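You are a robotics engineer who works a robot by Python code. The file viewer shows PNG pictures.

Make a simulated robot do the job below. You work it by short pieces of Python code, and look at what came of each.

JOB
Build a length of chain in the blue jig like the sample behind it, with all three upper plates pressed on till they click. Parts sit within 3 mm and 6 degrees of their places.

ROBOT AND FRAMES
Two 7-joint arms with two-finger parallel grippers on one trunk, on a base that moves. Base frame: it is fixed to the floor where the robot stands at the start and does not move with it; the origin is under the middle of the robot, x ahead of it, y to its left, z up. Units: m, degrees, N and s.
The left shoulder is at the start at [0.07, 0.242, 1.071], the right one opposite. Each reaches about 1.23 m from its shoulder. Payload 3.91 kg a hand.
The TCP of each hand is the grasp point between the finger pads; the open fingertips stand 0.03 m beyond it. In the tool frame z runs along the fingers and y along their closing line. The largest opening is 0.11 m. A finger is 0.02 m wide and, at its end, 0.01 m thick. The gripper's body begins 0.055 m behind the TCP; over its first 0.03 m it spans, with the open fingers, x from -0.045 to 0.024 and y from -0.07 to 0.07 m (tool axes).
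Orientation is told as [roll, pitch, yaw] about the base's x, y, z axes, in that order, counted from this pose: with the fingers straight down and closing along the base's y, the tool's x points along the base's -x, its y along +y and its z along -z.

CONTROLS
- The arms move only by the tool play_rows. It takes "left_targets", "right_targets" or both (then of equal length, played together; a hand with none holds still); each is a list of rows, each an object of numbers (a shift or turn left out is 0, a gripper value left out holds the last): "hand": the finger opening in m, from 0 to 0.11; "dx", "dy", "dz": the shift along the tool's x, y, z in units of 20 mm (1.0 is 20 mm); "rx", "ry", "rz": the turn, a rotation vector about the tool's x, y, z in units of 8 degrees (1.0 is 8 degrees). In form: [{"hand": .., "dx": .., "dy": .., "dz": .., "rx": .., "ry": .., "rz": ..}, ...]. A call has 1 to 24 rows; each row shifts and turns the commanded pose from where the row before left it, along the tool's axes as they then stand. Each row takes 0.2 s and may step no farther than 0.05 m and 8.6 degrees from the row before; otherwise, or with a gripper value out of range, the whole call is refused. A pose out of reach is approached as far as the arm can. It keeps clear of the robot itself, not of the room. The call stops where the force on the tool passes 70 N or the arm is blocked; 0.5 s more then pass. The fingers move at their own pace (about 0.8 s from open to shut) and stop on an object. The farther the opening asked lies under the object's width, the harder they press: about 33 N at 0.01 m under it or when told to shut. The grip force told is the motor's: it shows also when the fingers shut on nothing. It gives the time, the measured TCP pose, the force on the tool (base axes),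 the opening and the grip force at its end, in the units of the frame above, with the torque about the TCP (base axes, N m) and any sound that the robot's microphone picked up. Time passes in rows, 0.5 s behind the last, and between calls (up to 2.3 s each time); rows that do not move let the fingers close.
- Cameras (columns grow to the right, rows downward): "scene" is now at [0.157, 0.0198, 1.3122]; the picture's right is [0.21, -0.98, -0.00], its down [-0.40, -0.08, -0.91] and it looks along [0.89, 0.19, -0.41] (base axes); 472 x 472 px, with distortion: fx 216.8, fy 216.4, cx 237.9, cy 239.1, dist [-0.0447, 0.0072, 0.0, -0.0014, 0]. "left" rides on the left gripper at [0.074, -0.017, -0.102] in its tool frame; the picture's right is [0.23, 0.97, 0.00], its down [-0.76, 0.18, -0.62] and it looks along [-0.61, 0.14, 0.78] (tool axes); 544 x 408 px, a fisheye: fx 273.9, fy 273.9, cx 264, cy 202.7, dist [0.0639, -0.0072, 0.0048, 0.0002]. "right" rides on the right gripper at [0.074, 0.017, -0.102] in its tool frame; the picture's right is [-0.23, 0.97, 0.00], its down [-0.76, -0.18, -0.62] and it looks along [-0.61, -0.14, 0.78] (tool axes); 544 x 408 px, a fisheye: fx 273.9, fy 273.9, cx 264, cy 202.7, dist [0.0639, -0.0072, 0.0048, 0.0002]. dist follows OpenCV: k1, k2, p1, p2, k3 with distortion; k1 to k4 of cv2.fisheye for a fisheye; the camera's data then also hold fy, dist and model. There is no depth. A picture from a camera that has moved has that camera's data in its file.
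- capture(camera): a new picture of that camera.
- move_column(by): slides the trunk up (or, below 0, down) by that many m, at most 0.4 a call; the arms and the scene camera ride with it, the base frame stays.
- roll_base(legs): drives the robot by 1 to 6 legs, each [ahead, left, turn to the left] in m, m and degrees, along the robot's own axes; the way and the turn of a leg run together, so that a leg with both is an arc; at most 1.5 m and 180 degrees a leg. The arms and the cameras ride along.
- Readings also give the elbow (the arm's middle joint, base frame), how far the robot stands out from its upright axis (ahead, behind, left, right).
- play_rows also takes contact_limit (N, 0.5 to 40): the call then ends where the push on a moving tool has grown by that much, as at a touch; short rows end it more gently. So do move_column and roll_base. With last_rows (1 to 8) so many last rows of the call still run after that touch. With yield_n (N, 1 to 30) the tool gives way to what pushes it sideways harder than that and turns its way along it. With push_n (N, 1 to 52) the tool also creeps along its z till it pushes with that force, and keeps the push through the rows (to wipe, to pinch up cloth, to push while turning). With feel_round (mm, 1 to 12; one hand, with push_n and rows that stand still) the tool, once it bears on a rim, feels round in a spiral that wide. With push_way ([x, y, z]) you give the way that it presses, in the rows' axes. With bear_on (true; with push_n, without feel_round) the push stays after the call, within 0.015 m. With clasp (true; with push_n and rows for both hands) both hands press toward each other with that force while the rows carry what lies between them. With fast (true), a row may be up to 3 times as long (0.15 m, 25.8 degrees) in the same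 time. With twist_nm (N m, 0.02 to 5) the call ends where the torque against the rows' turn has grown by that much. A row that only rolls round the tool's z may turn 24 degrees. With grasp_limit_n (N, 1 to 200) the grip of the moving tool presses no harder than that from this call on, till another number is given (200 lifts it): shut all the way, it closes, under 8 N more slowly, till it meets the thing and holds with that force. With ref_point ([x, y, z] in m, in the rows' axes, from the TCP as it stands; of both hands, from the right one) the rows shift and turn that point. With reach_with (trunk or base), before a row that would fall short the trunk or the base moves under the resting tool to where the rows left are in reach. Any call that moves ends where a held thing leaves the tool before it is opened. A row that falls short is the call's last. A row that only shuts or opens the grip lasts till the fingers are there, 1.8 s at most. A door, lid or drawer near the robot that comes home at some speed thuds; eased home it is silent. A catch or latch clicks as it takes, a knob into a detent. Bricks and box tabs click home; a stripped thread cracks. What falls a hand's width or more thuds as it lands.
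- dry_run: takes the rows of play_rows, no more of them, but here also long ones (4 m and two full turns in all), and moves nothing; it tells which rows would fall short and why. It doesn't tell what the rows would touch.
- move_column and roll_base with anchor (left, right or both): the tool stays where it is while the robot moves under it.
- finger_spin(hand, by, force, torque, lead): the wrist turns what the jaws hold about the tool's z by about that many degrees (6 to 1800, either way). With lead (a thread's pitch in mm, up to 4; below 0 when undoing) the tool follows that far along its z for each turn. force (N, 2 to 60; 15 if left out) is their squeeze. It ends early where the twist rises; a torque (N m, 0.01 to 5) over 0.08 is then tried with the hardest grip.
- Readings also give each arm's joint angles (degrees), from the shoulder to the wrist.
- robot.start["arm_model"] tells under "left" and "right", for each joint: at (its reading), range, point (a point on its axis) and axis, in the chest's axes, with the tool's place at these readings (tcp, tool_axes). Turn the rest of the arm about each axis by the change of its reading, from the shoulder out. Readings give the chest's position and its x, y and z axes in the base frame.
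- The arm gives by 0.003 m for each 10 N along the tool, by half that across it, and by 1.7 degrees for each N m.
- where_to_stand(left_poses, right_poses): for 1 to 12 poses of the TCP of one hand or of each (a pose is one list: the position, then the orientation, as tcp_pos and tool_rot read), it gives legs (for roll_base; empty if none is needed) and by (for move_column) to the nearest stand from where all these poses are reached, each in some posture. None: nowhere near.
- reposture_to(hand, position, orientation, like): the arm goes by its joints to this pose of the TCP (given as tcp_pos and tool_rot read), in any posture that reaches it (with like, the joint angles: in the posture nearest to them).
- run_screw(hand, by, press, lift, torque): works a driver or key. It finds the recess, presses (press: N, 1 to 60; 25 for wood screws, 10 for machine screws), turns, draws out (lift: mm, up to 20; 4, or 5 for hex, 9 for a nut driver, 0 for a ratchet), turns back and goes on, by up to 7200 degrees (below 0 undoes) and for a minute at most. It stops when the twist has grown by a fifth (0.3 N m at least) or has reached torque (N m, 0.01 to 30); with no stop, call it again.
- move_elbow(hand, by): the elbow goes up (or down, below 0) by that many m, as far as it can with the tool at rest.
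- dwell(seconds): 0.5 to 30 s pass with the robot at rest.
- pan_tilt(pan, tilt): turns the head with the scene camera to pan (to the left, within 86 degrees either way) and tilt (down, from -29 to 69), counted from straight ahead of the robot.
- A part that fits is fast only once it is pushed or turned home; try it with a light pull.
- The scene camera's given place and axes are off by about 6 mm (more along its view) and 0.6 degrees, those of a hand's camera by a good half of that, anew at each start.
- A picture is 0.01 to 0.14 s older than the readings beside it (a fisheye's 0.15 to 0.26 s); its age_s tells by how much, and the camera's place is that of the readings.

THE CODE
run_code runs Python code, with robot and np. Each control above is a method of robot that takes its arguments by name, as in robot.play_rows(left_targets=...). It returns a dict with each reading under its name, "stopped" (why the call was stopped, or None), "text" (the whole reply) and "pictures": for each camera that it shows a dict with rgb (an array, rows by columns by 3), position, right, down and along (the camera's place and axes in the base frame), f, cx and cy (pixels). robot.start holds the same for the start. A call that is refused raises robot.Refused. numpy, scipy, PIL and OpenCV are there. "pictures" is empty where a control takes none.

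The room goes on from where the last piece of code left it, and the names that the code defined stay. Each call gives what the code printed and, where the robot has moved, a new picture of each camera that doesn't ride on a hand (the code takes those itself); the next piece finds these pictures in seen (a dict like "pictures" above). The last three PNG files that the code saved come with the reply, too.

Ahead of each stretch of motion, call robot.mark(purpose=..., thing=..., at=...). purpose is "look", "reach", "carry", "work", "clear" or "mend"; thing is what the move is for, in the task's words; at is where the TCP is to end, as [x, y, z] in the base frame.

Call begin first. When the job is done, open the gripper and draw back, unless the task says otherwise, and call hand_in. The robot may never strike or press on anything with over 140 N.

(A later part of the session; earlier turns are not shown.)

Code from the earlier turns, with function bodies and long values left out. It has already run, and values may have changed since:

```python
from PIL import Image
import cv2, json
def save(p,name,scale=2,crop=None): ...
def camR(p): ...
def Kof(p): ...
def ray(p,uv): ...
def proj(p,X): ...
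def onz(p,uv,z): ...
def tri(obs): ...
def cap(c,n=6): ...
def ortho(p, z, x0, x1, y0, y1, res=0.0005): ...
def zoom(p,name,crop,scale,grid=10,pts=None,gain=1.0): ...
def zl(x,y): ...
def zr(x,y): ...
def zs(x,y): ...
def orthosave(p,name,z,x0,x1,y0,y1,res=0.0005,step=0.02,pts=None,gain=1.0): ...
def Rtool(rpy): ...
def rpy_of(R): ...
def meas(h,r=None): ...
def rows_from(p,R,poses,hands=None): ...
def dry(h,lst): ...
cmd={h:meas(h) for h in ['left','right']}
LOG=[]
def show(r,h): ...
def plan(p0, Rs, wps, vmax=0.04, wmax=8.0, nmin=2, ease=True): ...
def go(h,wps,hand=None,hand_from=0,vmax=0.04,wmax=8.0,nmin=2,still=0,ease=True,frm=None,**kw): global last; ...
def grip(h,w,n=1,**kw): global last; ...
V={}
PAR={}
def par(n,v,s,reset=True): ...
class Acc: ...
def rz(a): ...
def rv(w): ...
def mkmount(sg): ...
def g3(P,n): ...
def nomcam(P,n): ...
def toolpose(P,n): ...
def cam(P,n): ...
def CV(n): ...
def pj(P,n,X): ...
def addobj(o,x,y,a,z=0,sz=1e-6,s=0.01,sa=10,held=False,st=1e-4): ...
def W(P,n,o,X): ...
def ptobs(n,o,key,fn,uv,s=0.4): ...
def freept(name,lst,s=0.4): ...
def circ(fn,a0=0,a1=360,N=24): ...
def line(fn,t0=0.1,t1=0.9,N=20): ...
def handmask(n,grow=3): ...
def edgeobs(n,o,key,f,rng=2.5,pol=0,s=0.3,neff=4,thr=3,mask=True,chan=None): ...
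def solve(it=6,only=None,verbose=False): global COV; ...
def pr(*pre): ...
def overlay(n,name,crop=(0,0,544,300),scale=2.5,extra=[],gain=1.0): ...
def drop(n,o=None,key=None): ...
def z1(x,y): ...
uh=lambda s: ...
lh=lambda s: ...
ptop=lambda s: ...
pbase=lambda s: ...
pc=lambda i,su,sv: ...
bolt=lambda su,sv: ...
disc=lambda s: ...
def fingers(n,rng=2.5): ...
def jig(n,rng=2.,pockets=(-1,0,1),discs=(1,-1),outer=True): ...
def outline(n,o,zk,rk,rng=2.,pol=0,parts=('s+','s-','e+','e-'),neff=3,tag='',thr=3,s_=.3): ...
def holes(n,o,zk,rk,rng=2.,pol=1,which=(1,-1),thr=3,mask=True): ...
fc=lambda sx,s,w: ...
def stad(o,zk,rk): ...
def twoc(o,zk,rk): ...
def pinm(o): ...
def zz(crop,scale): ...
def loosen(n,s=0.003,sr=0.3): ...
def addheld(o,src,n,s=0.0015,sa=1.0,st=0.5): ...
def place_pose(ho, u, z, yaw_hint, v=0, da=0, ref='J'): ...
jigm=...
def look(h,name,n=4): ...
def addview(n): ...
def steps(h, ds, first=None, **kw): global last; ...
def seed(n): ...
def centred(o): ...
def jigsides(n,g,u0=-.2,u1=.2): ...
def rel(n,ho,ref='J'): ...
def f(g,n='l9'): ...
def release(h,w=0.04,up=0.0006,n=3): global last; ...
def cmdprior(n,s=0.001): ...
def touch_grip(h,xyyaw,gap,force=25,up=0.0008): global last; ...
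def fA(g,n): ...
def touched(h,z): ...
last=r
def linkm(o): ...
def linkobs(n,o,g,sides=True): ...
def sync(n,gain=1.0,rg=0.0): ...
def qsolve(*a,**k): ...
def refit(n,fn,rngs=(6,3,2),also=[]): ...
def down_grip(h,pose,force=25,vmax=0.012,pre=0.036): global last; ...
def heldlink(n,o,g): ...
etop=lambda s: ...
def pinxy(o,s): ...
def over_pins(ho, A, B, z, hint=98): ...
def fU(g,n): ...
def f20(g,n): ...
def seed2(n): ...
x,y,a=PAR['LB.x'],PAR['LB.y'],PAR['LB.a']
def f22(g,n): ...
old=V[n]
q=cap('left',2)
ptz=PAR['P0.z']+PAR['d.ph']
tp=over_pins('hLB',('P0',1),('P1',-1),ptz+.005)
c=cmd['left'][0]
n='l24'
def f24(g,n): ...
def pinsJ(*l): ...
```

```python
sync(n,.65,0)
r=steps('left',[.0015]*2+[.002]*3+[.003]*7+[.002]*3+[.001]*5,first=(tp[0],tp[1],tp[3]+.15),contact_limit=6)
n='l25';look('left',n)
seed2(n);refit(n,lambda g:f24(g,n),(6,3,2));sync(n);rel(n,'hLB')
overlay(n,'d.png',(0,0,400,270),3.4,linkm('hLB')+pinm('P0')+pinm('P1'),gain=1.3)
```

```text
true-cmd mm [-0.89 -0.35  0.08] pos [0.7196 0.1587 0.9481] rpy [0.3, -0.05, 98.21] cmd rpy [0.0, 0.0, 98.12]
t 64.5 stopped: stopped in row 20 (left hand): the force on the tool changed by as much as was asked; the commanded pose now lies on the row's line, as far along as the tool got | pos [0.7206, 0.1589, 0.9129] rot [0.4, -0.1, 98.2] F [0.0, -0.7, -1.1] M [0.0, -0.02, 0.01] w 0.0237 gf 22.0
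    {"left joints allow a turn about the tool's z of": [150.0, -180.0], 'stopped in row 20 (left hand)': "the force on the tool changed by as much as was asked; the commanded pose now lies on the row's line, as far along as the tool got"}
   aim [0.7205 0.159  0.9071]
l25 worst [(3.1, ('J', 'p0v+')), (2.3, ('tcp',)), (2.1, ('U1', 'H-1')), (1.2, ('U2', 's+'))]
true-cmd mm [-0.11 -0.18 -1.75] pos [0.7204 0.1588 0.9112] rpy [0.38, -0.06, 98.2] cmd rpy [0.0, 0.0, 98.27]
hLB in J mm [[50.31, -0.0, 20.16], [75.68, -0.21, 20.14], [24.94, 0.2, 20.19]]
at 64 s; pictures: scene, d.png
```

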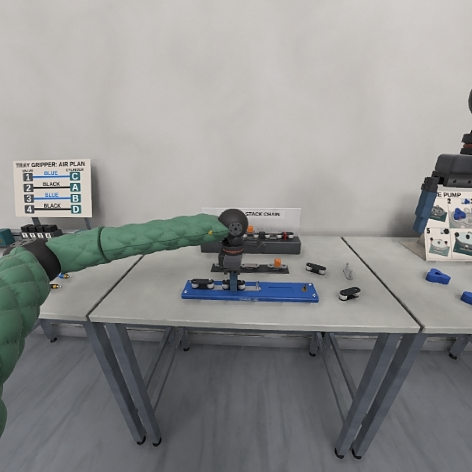

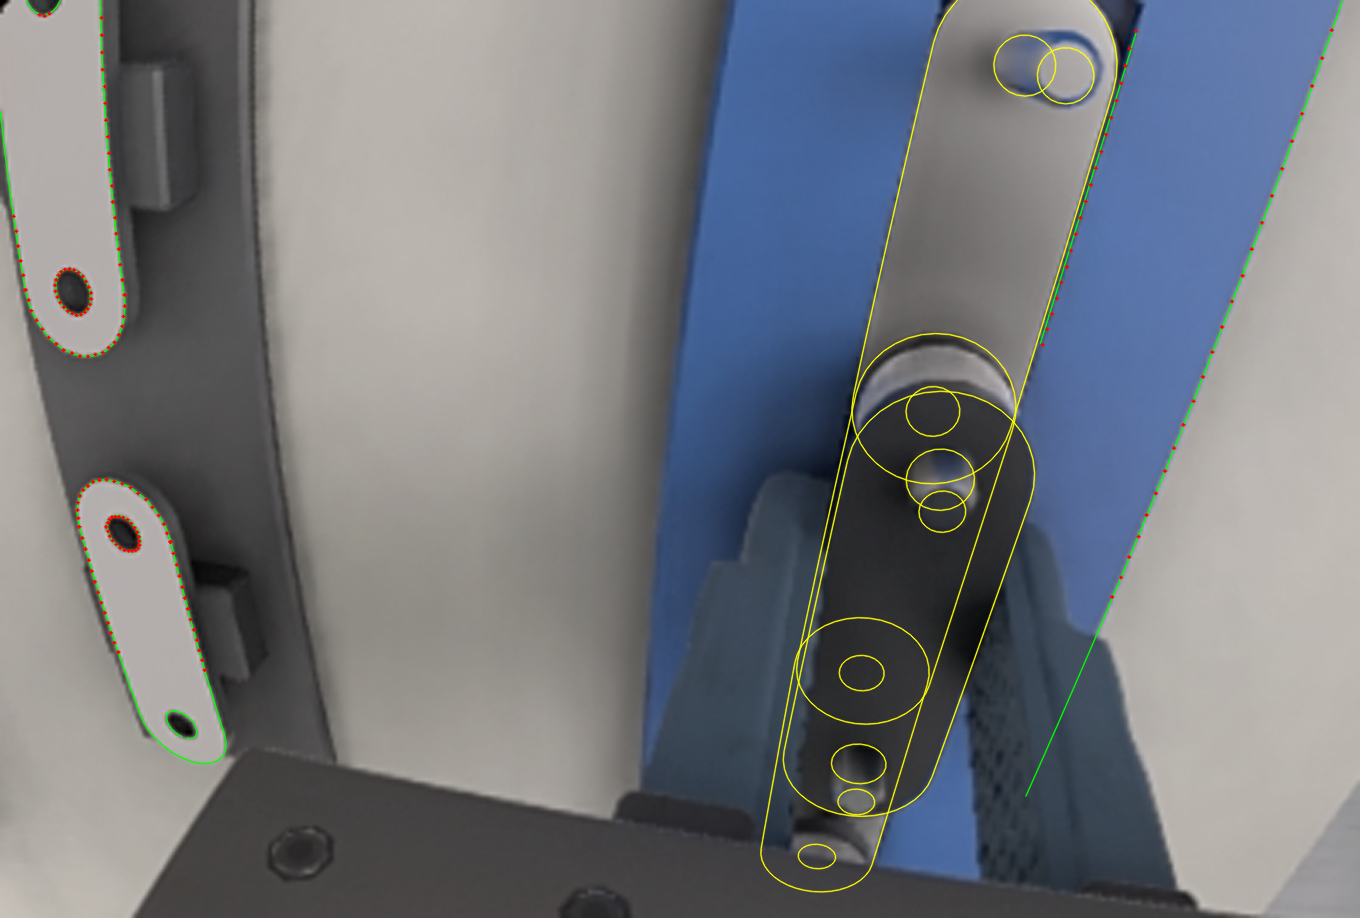

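```python
ims=[]
for m,cr in(('l23',(150,50,210,135)),('l25',(10,0,70,85)),('l22',(165,30,225,115))):
    zoom(V[m],'/tmp/t.png',cr,8,gain=1.8);ims.append(np.array(Image.open('/tmp/t.png')))
Image.fromarray(np.hstack(ims)).save('c.png')
S2=cap('scene',6);zoom(S2,'s.png',(195,205,305,260),12)
zoom(V['l5'],'e.png',(420,10,544,130),8,gain=2)
```

```text
at 64 s; pictures: c.png, s.png, e.png
```

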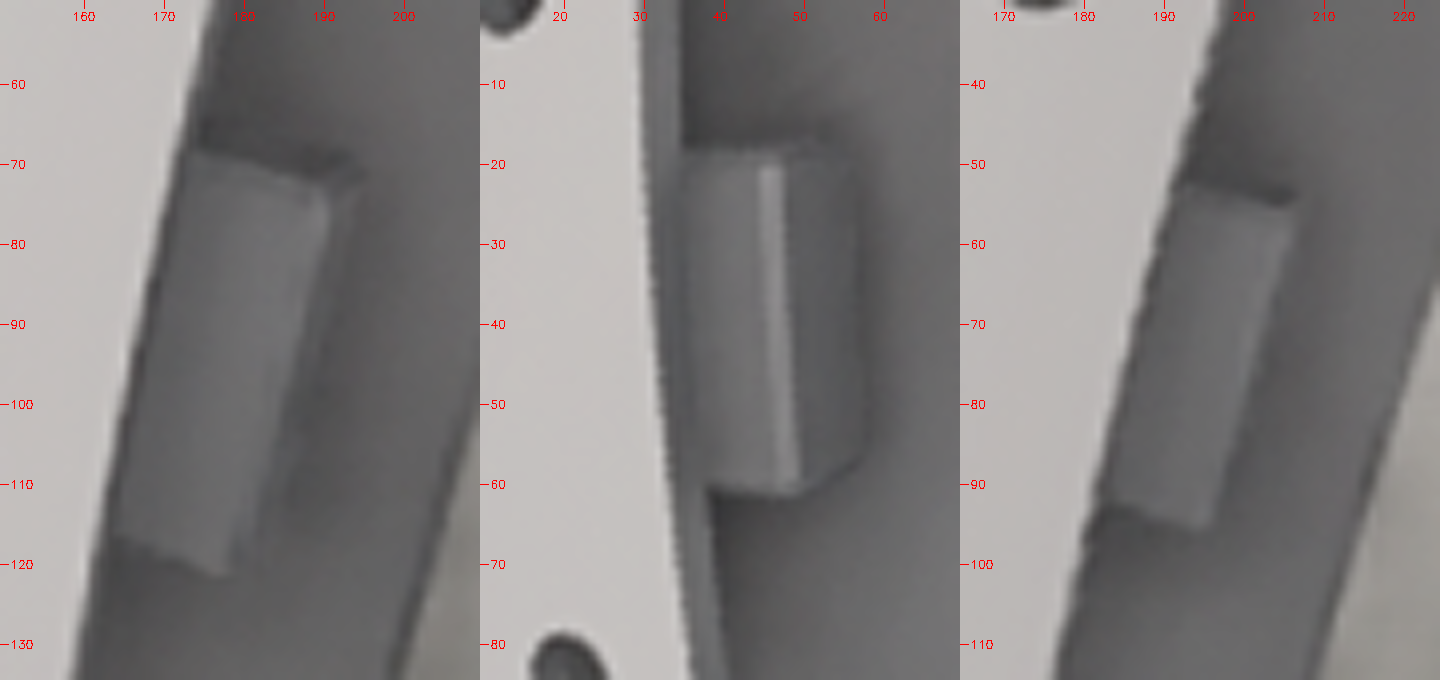

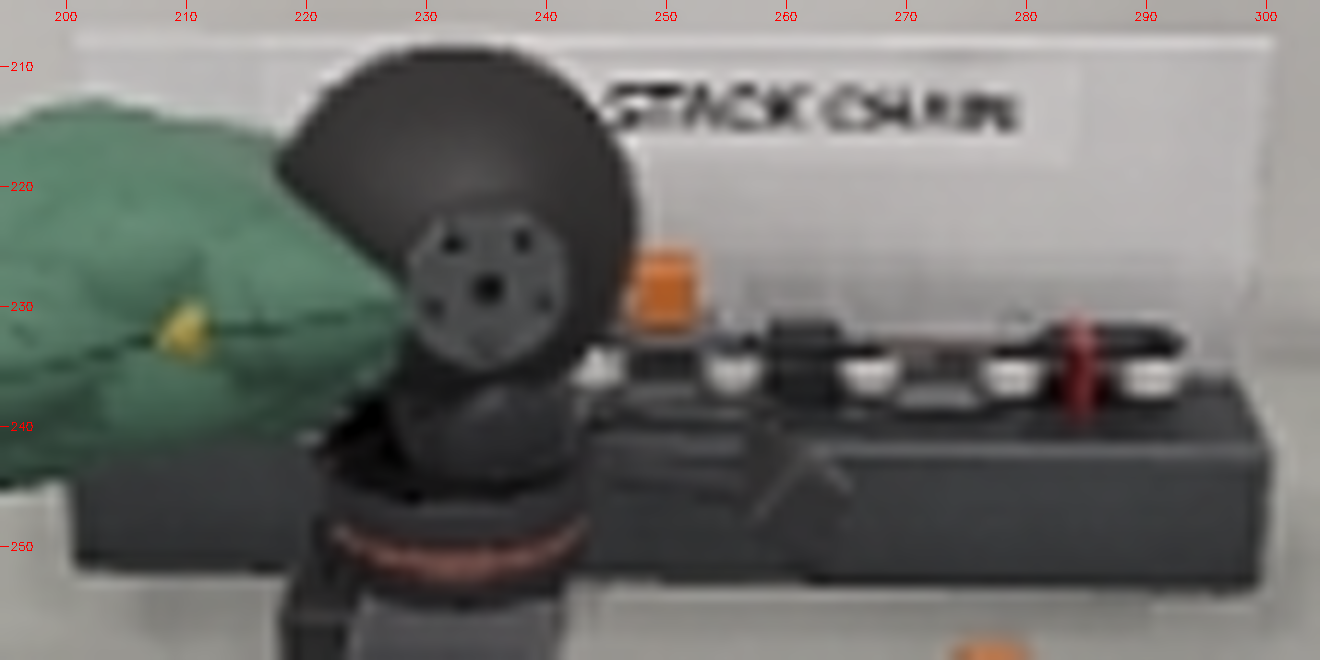

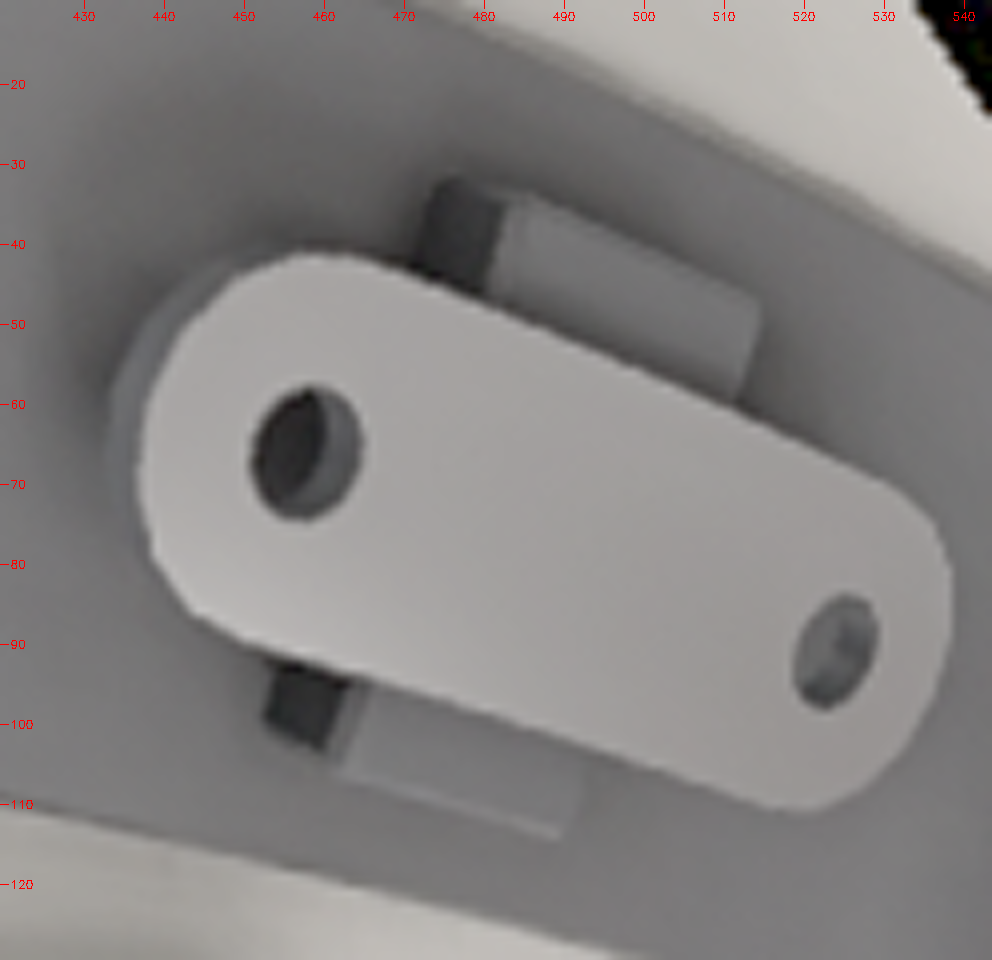

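```python
X,e=tri([(CV('l23'),(178,121)),(CV('l25'),(48.5,61)),(CV('l22'),(194.5,95.5)),(CV('l5'),(462,106.5))]);print((X-W(PAR,None,'U2',[0,0,0])[0])@rz(PAR['U2.a'])*1000,e)
par('d.ub',.0135,.002)
edgeobs('l25','U2','bs+',line(lambda P:([P['d.p']/2,P['d.R'],P['d.ub']],[-P['d.p']/2,P['d.R'],P['d.ub']]),0,.2,8),2.5,pol=-1)
edgeobs('l25','U2','bs+2',line(lambda P:([P['d.p']/2,P['d.R'],P['d.ub']],[-P['d.p']/2,P['d.R'],P['d.ub']]),.78,.9,8),2.5,pol=-1)
qsolve(3,only=['d.ub']);pr('d.ub','d.uh')
robot.mark(purpose='clear',thing='second roller link',at=list(map(float,cmd['left'][0]+[0,0,.04])))
release('left',w=.036,n=2,up=0)
x,y,a=PAR['U1.x'],PAR['U1.y'],PAR['U1.a']
robot.mark(purpose='reach',thing='first plain upper plate',at=[x,y,0.904])
c=cmd['left'][0]
r=go('left',[(c[0],c[1],0.942,98.3),(c[0]+.018,c[1]+.009,0.958,98.4),(x-.012,y-.006,0.945,a),(x,y,0.914,a)],vmax=0.03,still=2)
n='l26';look('left',n);seed(n)
refit(n,lambda g:fU(g,n),(4,2,2));sync(n,0,0)
overlay(n,'d.png',(0,0,544,300),2.6,pinm('P1')+pinm('P0'),gain=1.3)
```

```text
[11.07284748 19.45611433 13.64925059] [array([ 0.6, -0.1]), array([-0.6, -0.2]), array([0. , 0.2]), array([-0.4, -0.2])]
d.ub 13.40(0.09)
d.uh 17.56(0.00)
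t 65.2 stopped: None | pos [0.7207, 0.1591, 0.9125] rot [0.1, -0.3, 98.2] F [0.3, 0.0, 0.6] M [-0.01, 0.04, 0.0] w 0.0357 gf 0.1
    {'left_mean force': [-0.16, 0.14, -0.22], 'right_mean force': [0.04, 0.19, 0.04], "left joints allow a turn about the tool's z of": [150.0, -180.0]}
t 67.5 stopped: None | pos [0.8619, 0.2329, 0.9138] rot [0.0, -0.2, 98.7] F [0.4, -0.2, 0.0] M [0.01, -0.02, 0.0] w 0.0357 gf 0.1
    {'left_mean force': [0.01, 0.06, -0.06], 'right_mean force': [-0.66, 0.06, -0.37], "left joints allow a turn about the tool's z of": [130.0, -200.0]}
    rows 11 aim [0.8607 0.2318 0.914 ] [ 0.   0.  98.6]
l26 worst [(4.0, ('U1', 'e+')), (3.8, ('U1', 's-')), (2.1, ('U1', 'e-')), (1.9, ('tcp',))]
true-cmd mm [ 0.39  0.83 -1.35] pos [0.8611 0.2327 0.9126] rpy [-0.01, -0.15, 98.64] cmd rpy [0.0, 0.0, 98.6]
at 68 s; pictures: scene, d.png
```

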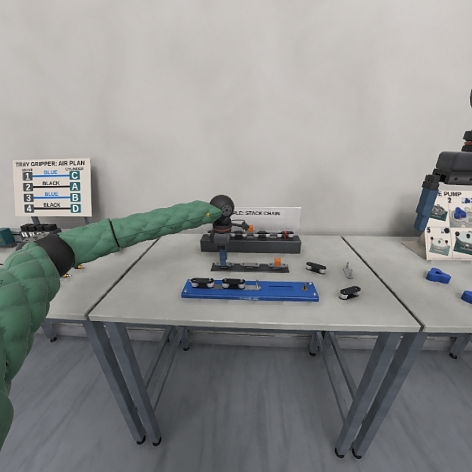

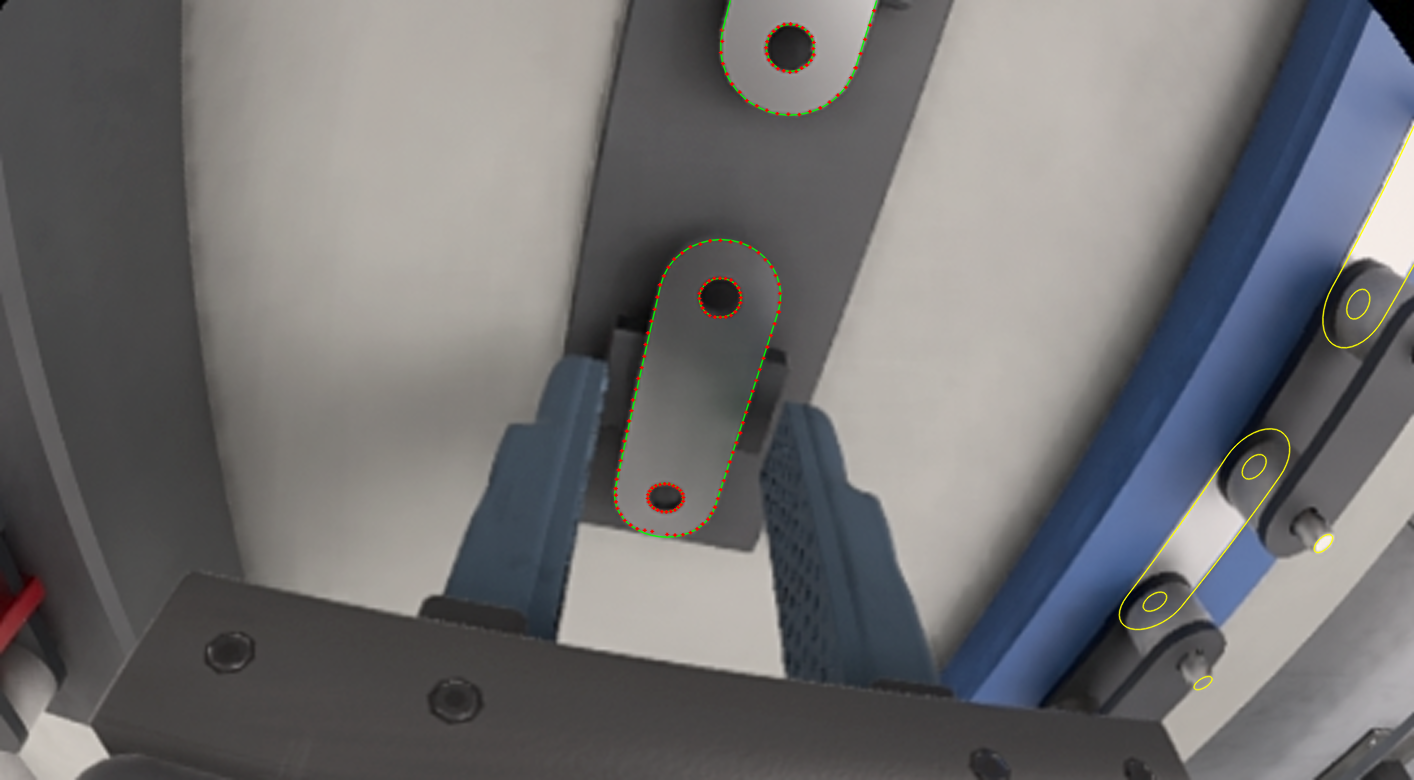

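```python
sync(n,.6,0)
def touch_grip(h,xyyaw,gap,force=25,up=0.0008,pre=0.036):
    global last
    p,R=cmd[h];Q=Rtool([0,0,xyyaw[2]]);poses=[]
    k=max(1,int(np.ceil((gap-.003)/.004)))
    tgt=np.r_[xyyaw[:2],p[2]-(gap-.003)]
    poses=[(p+(tgt-p)*(i+1)/k,Q) for i in range(k)]+[(tgt-[0,0,.001*(i+1)],Q) for i in range(7)]
    rows=rows_from(p,R,poses,[pre]*len(poses))+[{'dz':-up/.02,'hand':0.03},{'hand':0.0}]
    r=robot.play_rows(**{h+'_targets':rows},contact_limit=3,last_rows=2,grasp_limit_n=force);last=r;show(r,h);LOG.append({k:v for k,v in r.items() if k!='pictures'})
    cmd[h]=(np.r_[xyyaw[:2],p[2]-gap+up],Q)
gap=cmd['left'][0][2]-PAR['d.fz']-PAR['zt']-PAR['d.ub'];print(gap)
touch_grip('left',(x,y,a),gap,force=200,pre=.03)
n='l27';look('left',n);seed(n);cmdprior(n)
UP=['U2']
refit(n,lambda g:fU(g,n),(4,2,2));sync(n,.6,0)
addheld('hU1','U1',n);centred('hU1')
def heldU(n,o,g):
    holes(n,o,'d.uh','d.uhr',rng=g,mask=False,pol=0)
refit(n,lambda g:holes(n,'hU1','d.uh','d.uhr',rng=g,mask=False),(3,2,2),['hU1.']);pr('hU1.')
overlay(n,'d.png',(0,0,544,300),2.6,pinm('P1')+stad('hU1','d.uh','d.R'),gain=1.3)
overlay(n,'c.png',(210,70,330,255),6,stad('hU1','d.uh','d.R'),gain=1.5)
```

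```text
true-cmd mm [ 0.39  0.83 -1.35] pos [0.8611 0.2327 0.9126] rpy [-0.01, -0.15, 98.64] cmd rpy [0.0, 0.0, 98.6]
0.010333084586158735
t 70.3 stopped: None | pos [0.8598, 0.2321, 0.905] rot [0.0, 0.0, 98.8] F [0.7, 0.1, 0.3] M [0.0, -0.02, -0.01] w 0.023 gf 32.9
    {"left joints allow a turn about the tool's z of": [130.0, -200.0], 'a touch in row 7; it went on from row 10': ''}
l27 worst [(2.2, ('tcp',)), (1.9, ('U2', 'e+')), (1.6, ('cmd',)), (1.3, ('U2', 'H1'))]
true-cmd mm [-1.18  0.42  0.17] pos [0.8595 0.2322 0.9038] rpy [0.02, 0.01, 98.68] cmd rpy [0.0, 0.0, 98.6]
l27 worst [(2.2, ('tcp',)), (2.0, ('hU1', 'H-1')), (1.9, ('U2', 'e+')), (1.6, ('cmd',))]
hU1.x -0.18(0.30)  hU1.y -0.04(0.13)  hU1.a 0.00(0.16)  hU1.z -43.96(0.41)  hU1.tu 0.06(0.41)  hU1.tv -0.03(0.35)
at 70 s; pictures: scene, d.png, c.png
```

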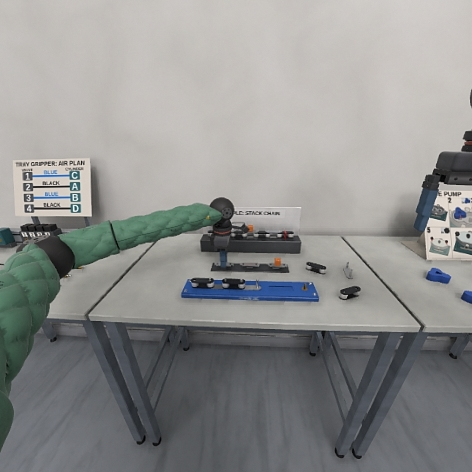

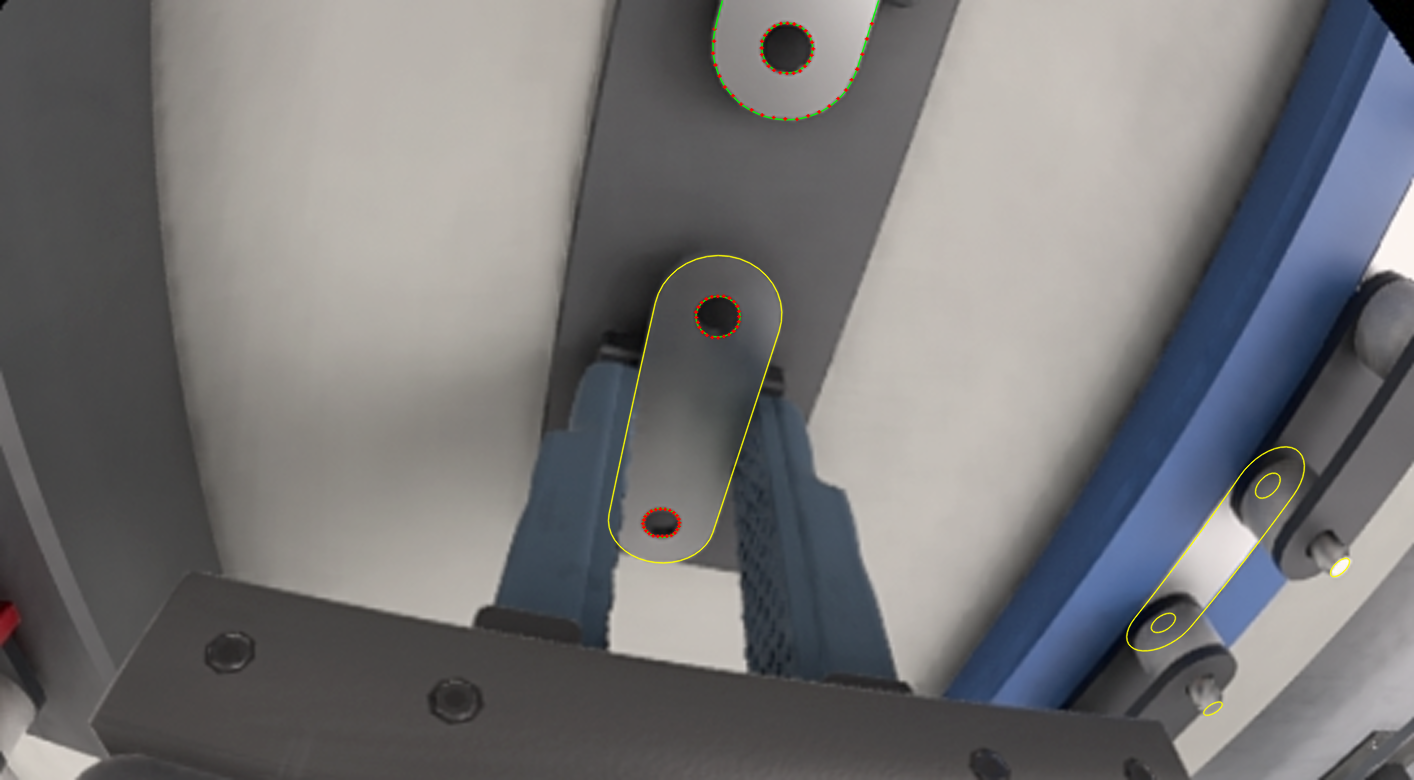

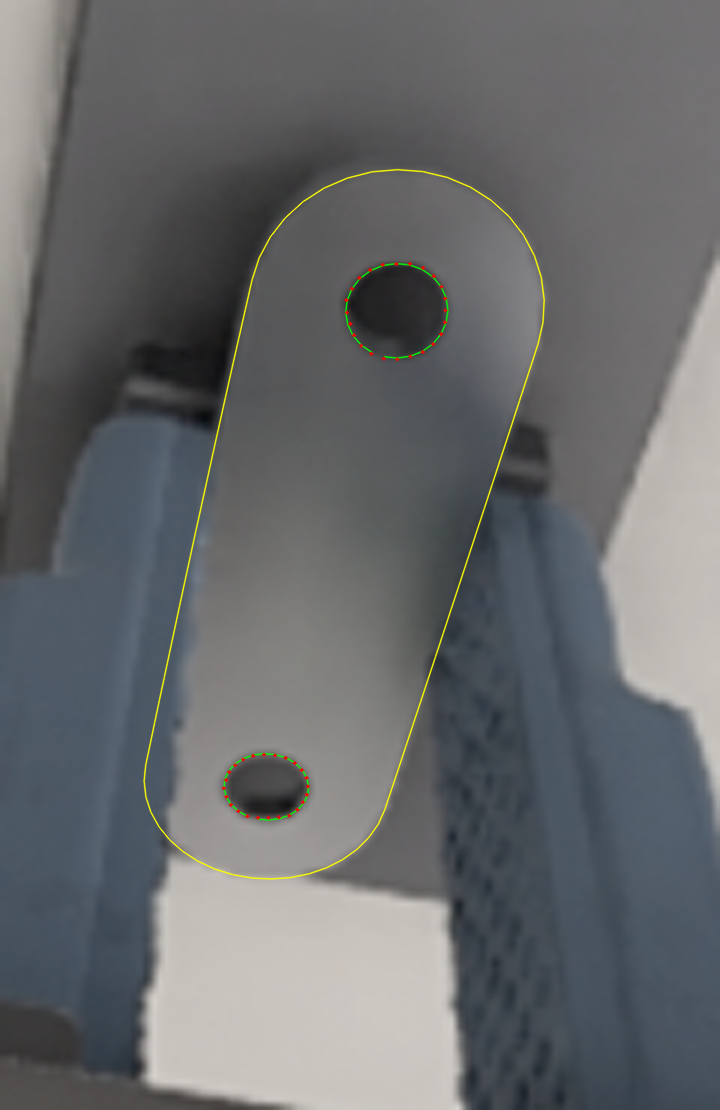

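```python
ims=[]
for m,cr in(('l27',(450,195,530,285)),('l26',(445,185,525,275))):
    overlay(m,'/tmp/t.png',cr,8,twoc('P1','d.ph','d.ptr'),gain=1.2);ims.append(np.array(Image.open('/tmp/t.png')))
Image.fromarray(np.hstack(ims)).save('c.png')
tp=over_pins('hU1',('P1',-1),('P1',1),ptz+.004-PAR['d.ub']);print(tp)
robot.mark(purpose='carry',thing='first plain upper plate, onto the pins of the left lower plate',at=[float(tp[0]),float(tp[1]),0.936])
c=cmd['left'][0]
r=go('left',[(c[0]-.002,c[1],0.93,98.6),(c[0]-.04,c[1]-.006,0.957,98.7),(tp[0]+.012,tp[1]+.002,0.959,98.9),(tp[0],tp[1],tp[2],tp[3])],vmax=0.025,still=3)
n='l28';look('left',n);seed(n)
def f28(g,n):
    fU(g,n);jigsides(n,g,0,.15);drop(n,'J','side-1')
overlay(n,'d.png',(0,0,400,270),3.4,stad('hU1','d.uh','d.R')+twoc('hU1','d.uh','d.uhr')+twoc('P0','d.ph','d.ptr')+twoc('P1','d.ph','d.ptr')+stad('U2','d.uh','d.R'),gain=1.3)
```

```text
pin spacing 50.74 angle 99.03
[ 0.71281443  0.21050034  0.94643817 99.02662938]
t 72.8 stopped: None | pos [0.7146, 0.2096, 0.9477] rot [0.3, -0.1, 99.1] F [0.2, -0.6, -0.5] M [0.0, -0.01, -0.03] w 0.023 gf 32.1
    {'left_mean force': [-0.14, 0.33, -0.39], 'right_mean force': [0.13, -0.02, 0.04], "left joints allow a turn about the tool's z of": [150.0, -190.0]}
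    rows 12 aim [0.7128 0.2105 0.9464] [ 0.    0.   99.03]
at 73 s; pictures: scene, t.png, c.png, d.png
```

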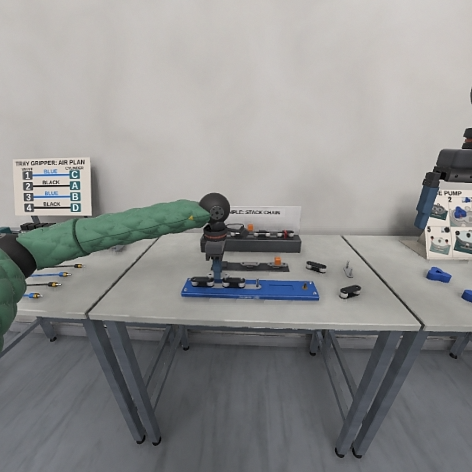

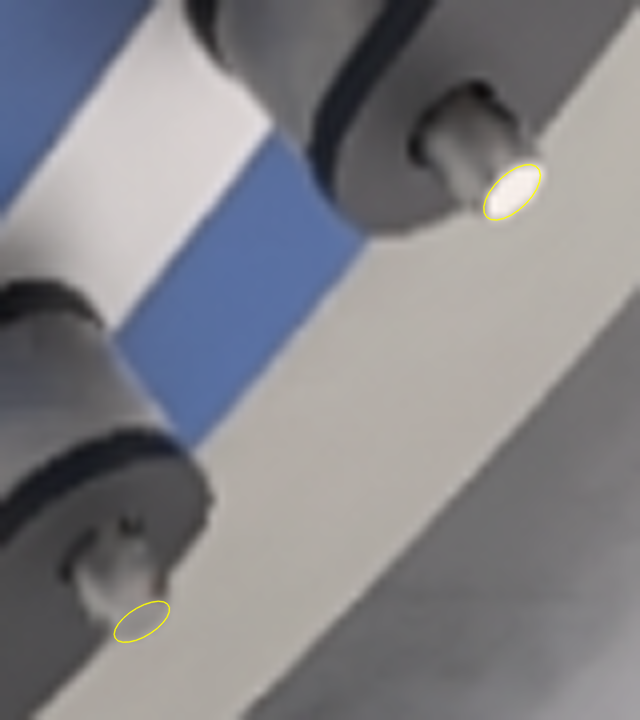

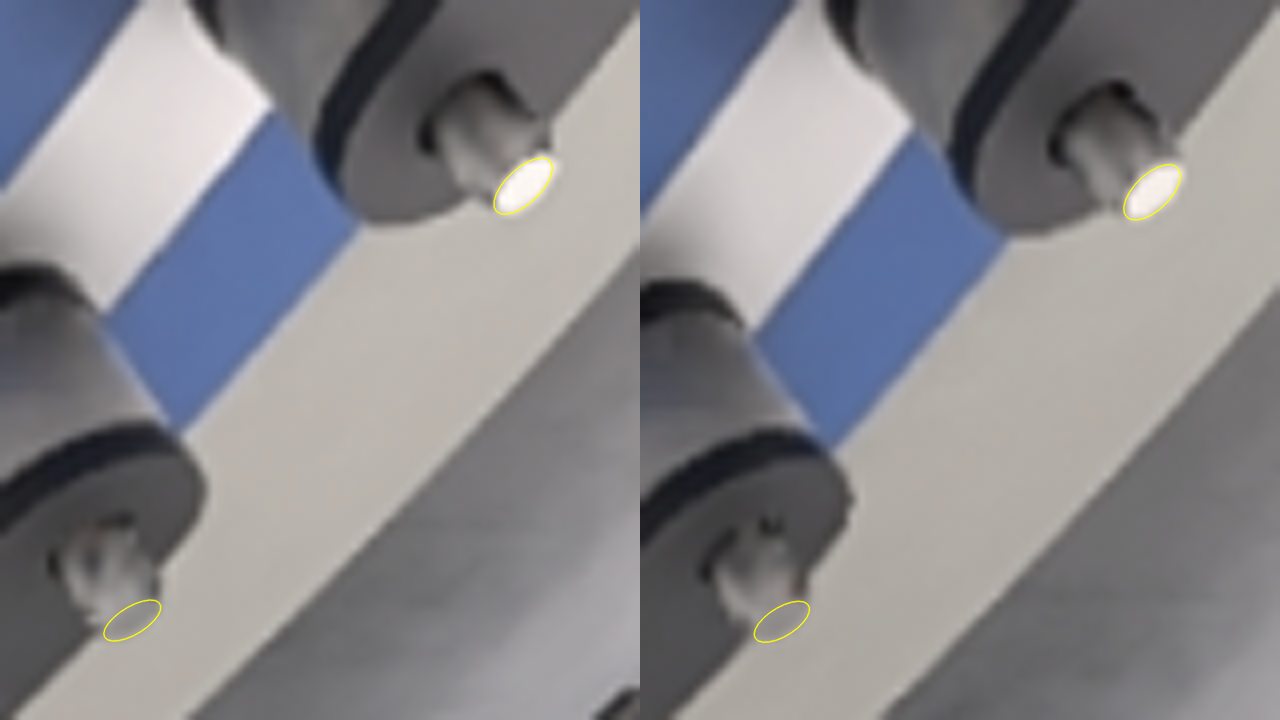

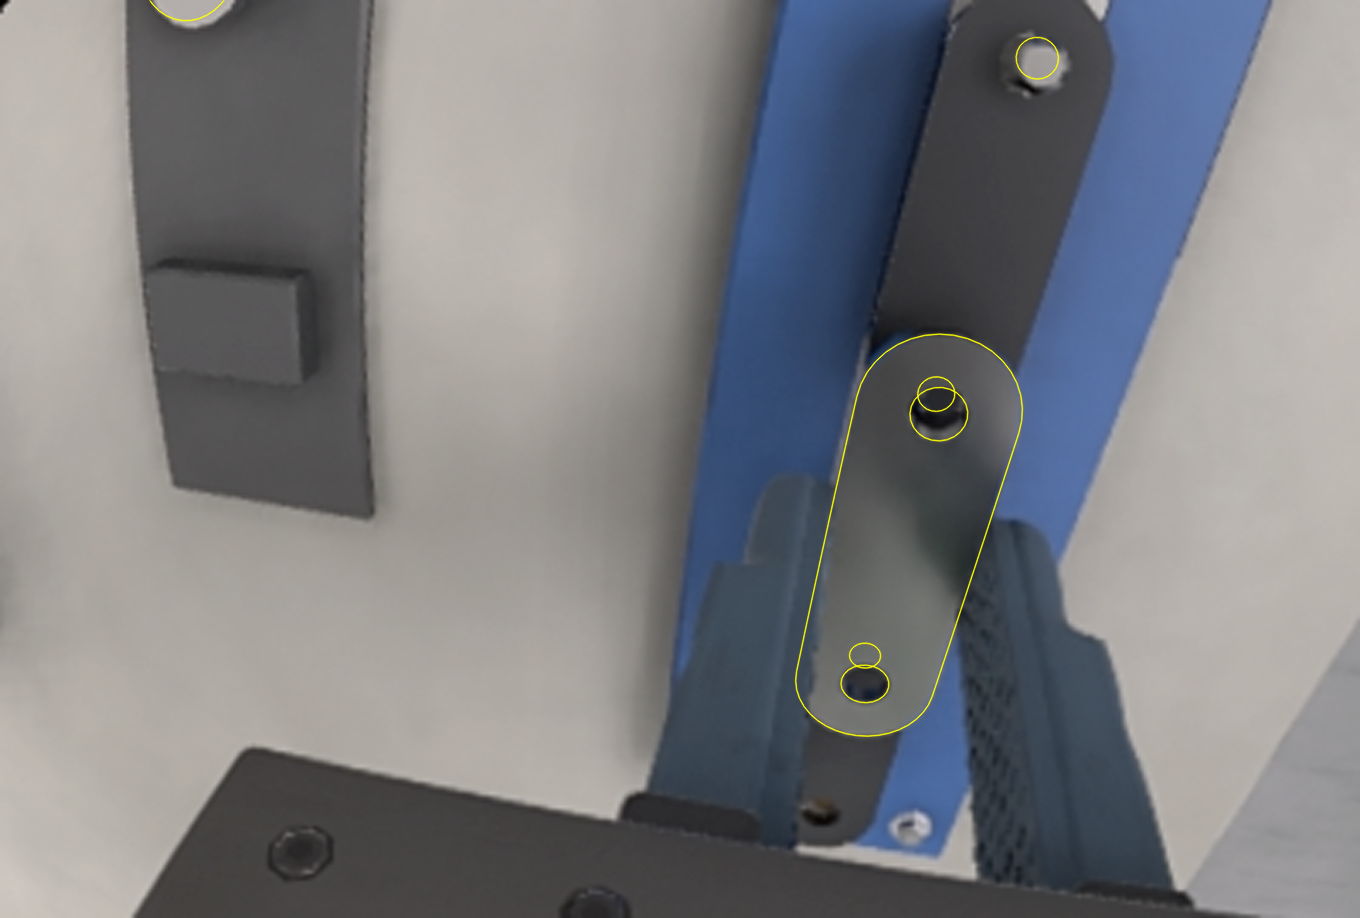

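```python
addobj('M',PAR['U2.x'],PAR['U2.y'],PAR['J.a'],s=1e-5,sa=.5)
loc=lambda k:(g3(PAR,k+'.')-W(PAR,None,'M',[0,0,0])[0])@rz(PAR['M.a'])
print(loc('matNL'),loc('matFL'))
par('m.u',loc('matNL')[0],.003);par('m.u2',-loc('matNL')[0],.005);par('m.vn',loc('matNL')[1],.003);par('m.vf',loc('matFL')[1],.003);par('m.z',.002,.001);par('m.zn',.0005,.001)
def matobs(n,g,u0=-.14):
    edgeobs(n,'M','far',line(lambda P:([u0,P['m.vf'],P['m.z']],[.145,P['m.vf'],P['m.z']]),0,1,40),g,pol=1,neff=6,thr=15)
    edgeobs(n,'M','near',line(lambda P:([.145,P['m.vn'],P['m.zn']],[u0,P['m.vn'],P['m.zn']]),0,1,40),g,pol=1,neff=6,thr=15)
    edgeobs(n,'M','end',line(lambda P:([P['m.u'],P['m.vf'],P['m.z']],[P['m.u'],P['m.vn'],P['m.z']]),.08,.92,14),g,pol=1,neff=4,thr=15)
for it in range(2):
    for m in('l20','l21','l24','l13','l8','l25'):
        matobs(m,3)
        if m not in('l20',): drop(m,'M','far')
        if m in('l24','l13','l25'):
            edgeobs(m,'M','end',line(lambda P:([P['m.u'],P['m.vf'],P['m.z']],[P['m.u'],P['m.vn'],P['m.z']]),.6,.92,6),2,pol=1,neff=2,thr=15)
    qsolve(3,only=['M.','m.'])
pr('M.','m.')
def f28(g,n):
    fU(g,n);jigsides(n,g,0,.15);drop(n,'J','side-1');matobs(n,g,.02)
refit(n,lambda g:(f28(g,n),holes(n,'P0','d.ph','d.ptr',pol=-1,which=(1,),rng=min(g,2),thr=8)),(4,2,2));sync(n,0,0)
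holes(n,'hU1','d.uh','d.uhr',rng=1.5,mask=False)
rel(n,'hU1');pinsJ(('P1',1),('P1',-1))
overlay(n,'d.png',(0,0,400,270),3.4,stad('hU1','d.uh','d.R')+twoc('P1','d.ph','d.ptr'),gain=1.3)
```

```text
[0.14930639 0.02969537 0.00249053] [ 0.14911935 -0.02933926  0.0030241 ]
M.x 875.67(0.01)  M.y 133.00(0.01)  M.a 98.62(0.06)  M.z 0.00(0.00)
m.u 150.04(0.22)  m.u2 -149.31(5.00)  m.vn 29.97(0.50)  m.vf -30.15(0.45)  m.z 1.93(0.40)  m.zn 0.68(0.77)
l28 worst [(10.2, ('J', 'side1')), (8.1, ('P0', 'H1')), (1.3, ('M', 'near')), (1.2, ('tcp',))]
true-cmd mm [ 1.2  -0.75  0.6 ] pos [0.714  0.2097 0.947 ] rpy [0.29, -0.0, 99.11] cmd rpy [0.0, 0.0, 99.03]
hU1 in J mm [[100.19, -1.28, 43.24], [125.56, -1.08, 43.25], [74.82, -1.48, 43.23]]
P1 1 [126.49  -0.26]
P1 -1 [75.74 -0.6 ]
at 73 s; pictures: d.png
```

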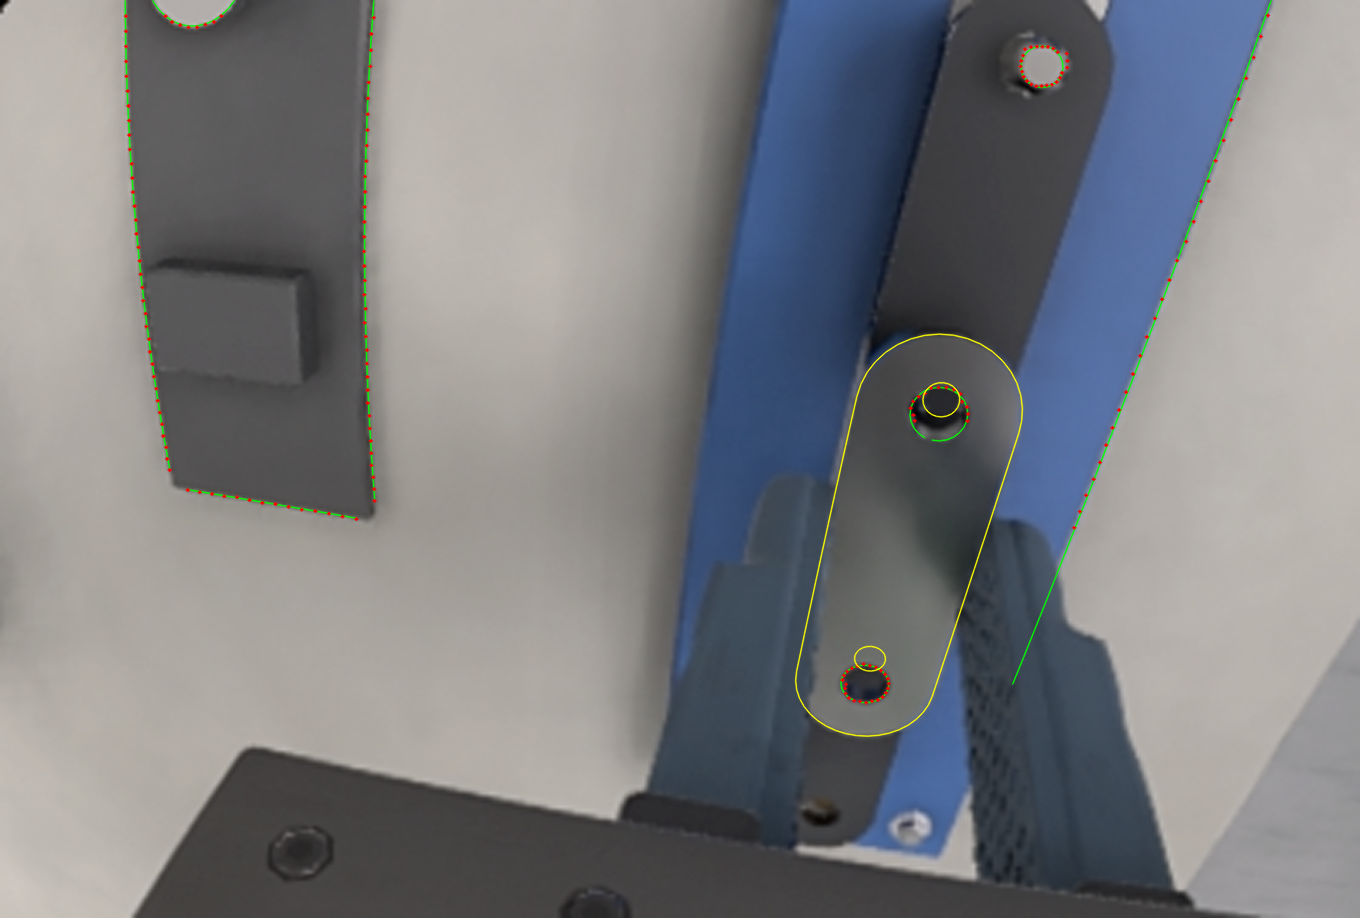

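```python
drop(n,'P0');sync(n,.8,0)
r=steps('left',[.001,.001,.0015]+[.0012]*10,first=(tp[0],tp[1],tp[3]-.1),contact_limit=6)
print([l for l in r['text'].split('\n') if 'sound' in l or 'click' in l or 'hear' in l])
n='l29';look('left',n)
seed2(n);refit(n,lambda g:f28(g,n),(5,3,2));sync(n);Y=rel(n,'hU1');print('plate bottom over link top',1000*(Y[0,2]+PAR['d.ub']-PAR['P1.z']-PAR['d.t']-PAR['d.lh']))
overlay(n,'c.png',(210,70,330,255),6,stad('hU1','d.uh','d.R')+twoc('hU1','d.uh','d.uhr')+twoc('P1','d.ph','d.ptr'),gain=1.5)
zoom(V[n],'e.png',(210,70,330,255),6,gain=1.5)
```

```text
true-cmd mm [ 1.2  -0.75  0.6 ] pos [0.714  0.2097 0.947 ] rpy [0.29, -0.0, 99.11] cmd rpy [0.0, 0.0, 99.03]
t 75.6 stopped: None | pos [0.7124, 0.21, 0.9354] rot [0.2, 0.0, 99.1] F [0.6, -0.9, 4.6] M [-0.02, 0.0, 0.0] w 0.023 gf 33.1
    {"left joints allow a turn about the tool's z of": [150.0, -190.0], 'heard': 'snap'}
   aim [0.7128 0.2105 0.9314]
['heard: snap']
l29 worst [(8.3, ('J', 'side1')), (0.9, ('M', 'far')), (0.9, ('tcp',)), (0.9, ('M', 'near'))]
true-cmd mm [-0.59  0.11  3.78] pos [0.7122 0.2106 0.9352] rpy [0.25, 0.01, 99.18] cmd rpy [0.0, 0.0, 98.93]
hU1 in J mm [[101.3, 0.33, 31.4], [126.67, 0.56, 31.41], [75.93, 0.09, 31.4]]
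plate bottom over link top 1.0564090309493936
at 76 s; pictures: scene, c.png, e.png
```

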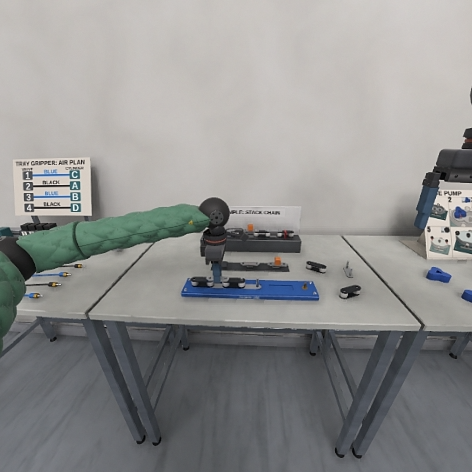

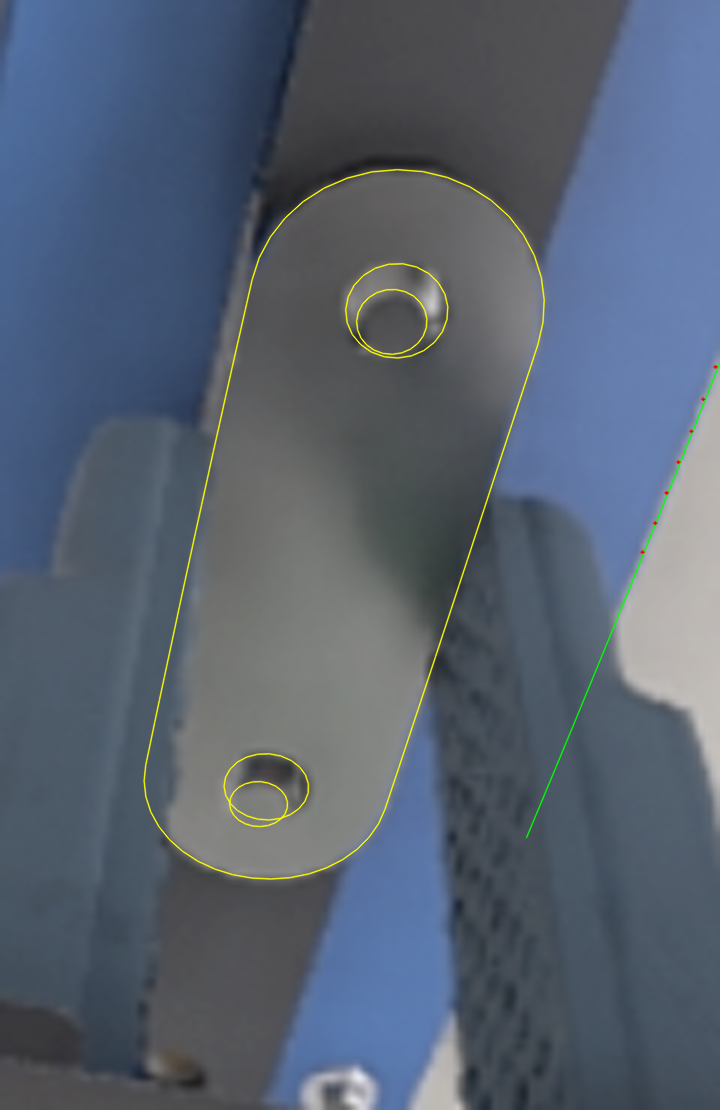

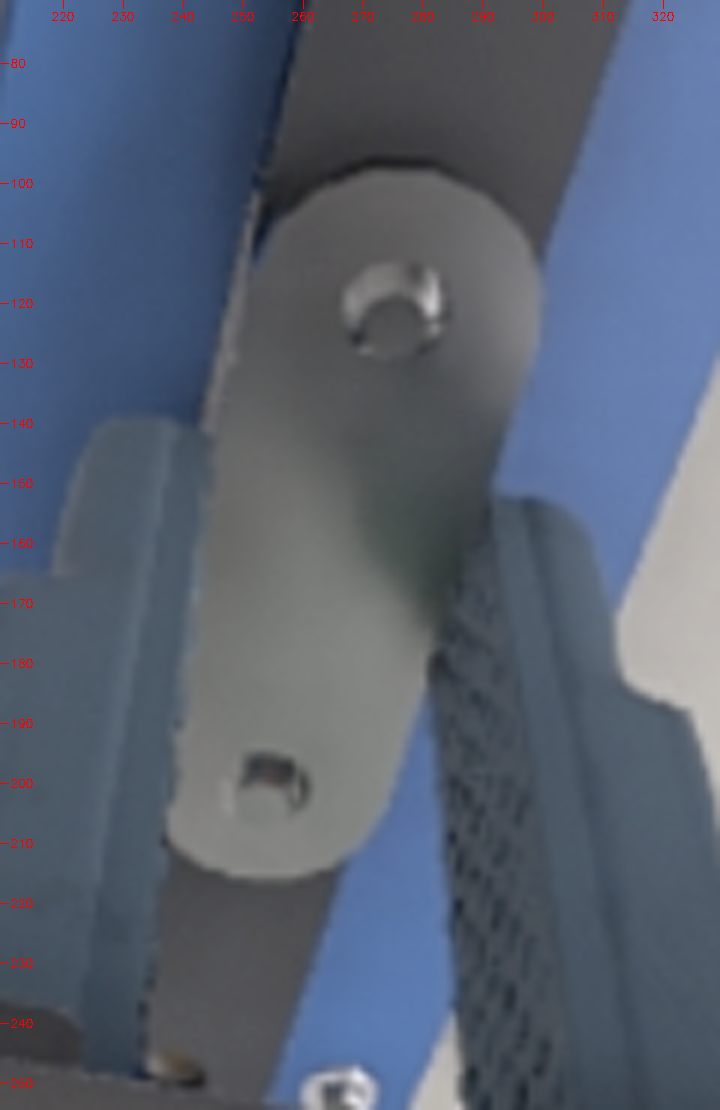

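```python
robot.mark(purpose='work',thing='first plain upper plate, pressed on till it clicks',at=list(map(float,cmd['left'][0])))
r=robot.play_rows(left_targets=[{'dz':0}]*3,push_n=20);last=r;show(r,'left');LOG.append({k:v for k,v in r.items() if k!='pictures'})
n='l30';look('left',n)
seed(n);refit(n,lambda g:f28(g,n),(4,3,2));sync(n);Y=rel(n,'hU1');print('plate bottom over link top',1000*(Y[0,2]+PAR['d.ub']-PAR['P1.z']-PAR['d.t']-PAR['d.lh']))
overlay(n,'c.png',(210,70,330,255),6,stad('hU1','d.uh','d.R')+twoc('hU1','d.uh','d.uhr')+twoc('P1','d.ph','d.ptr'),gain=1.5)
zoom(V[n],'e.png',(210,70,330,255),6,gain=1.5)
```

```text
t 76.4 stopped: None | pos [0.7137, 0.2102, 0.9339] rot [0.1, 0.1, 99.2] F [-0.7, 1.3, 18.7] M [0.08, 0.0, 0.03] w 0.023 gf 32.9
    {'left_mean force': [-0.18, 1.65, 14.1], 'right_mean force': [0.2, -0.2, 0.19], "left joints allow a turn about the tool's z of": [150.0, -190.0]}
l30 worst [(5.7, ('J', 'side1')), (2.6, ('tcp',)), (1.0, ('M', 'far')), (1.0, ('M', 'near'))]
true-cmd mm [ 0.23 -0.02 -1.09] pos [0.7125 0.2106 0.9341] rpy [0.11, -0.03, 99.25] cmd rpy [0.0, 0.0, 98.93]
hU1 in J mm [[101.28, 0.0, 30.31], [126.65, 0.27, 30.34], [75.91, -0.27, 30.29]]
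plate bottom over link top -0.03214270237105951
at 76 s; pictures: scene, c.png, e.png
```

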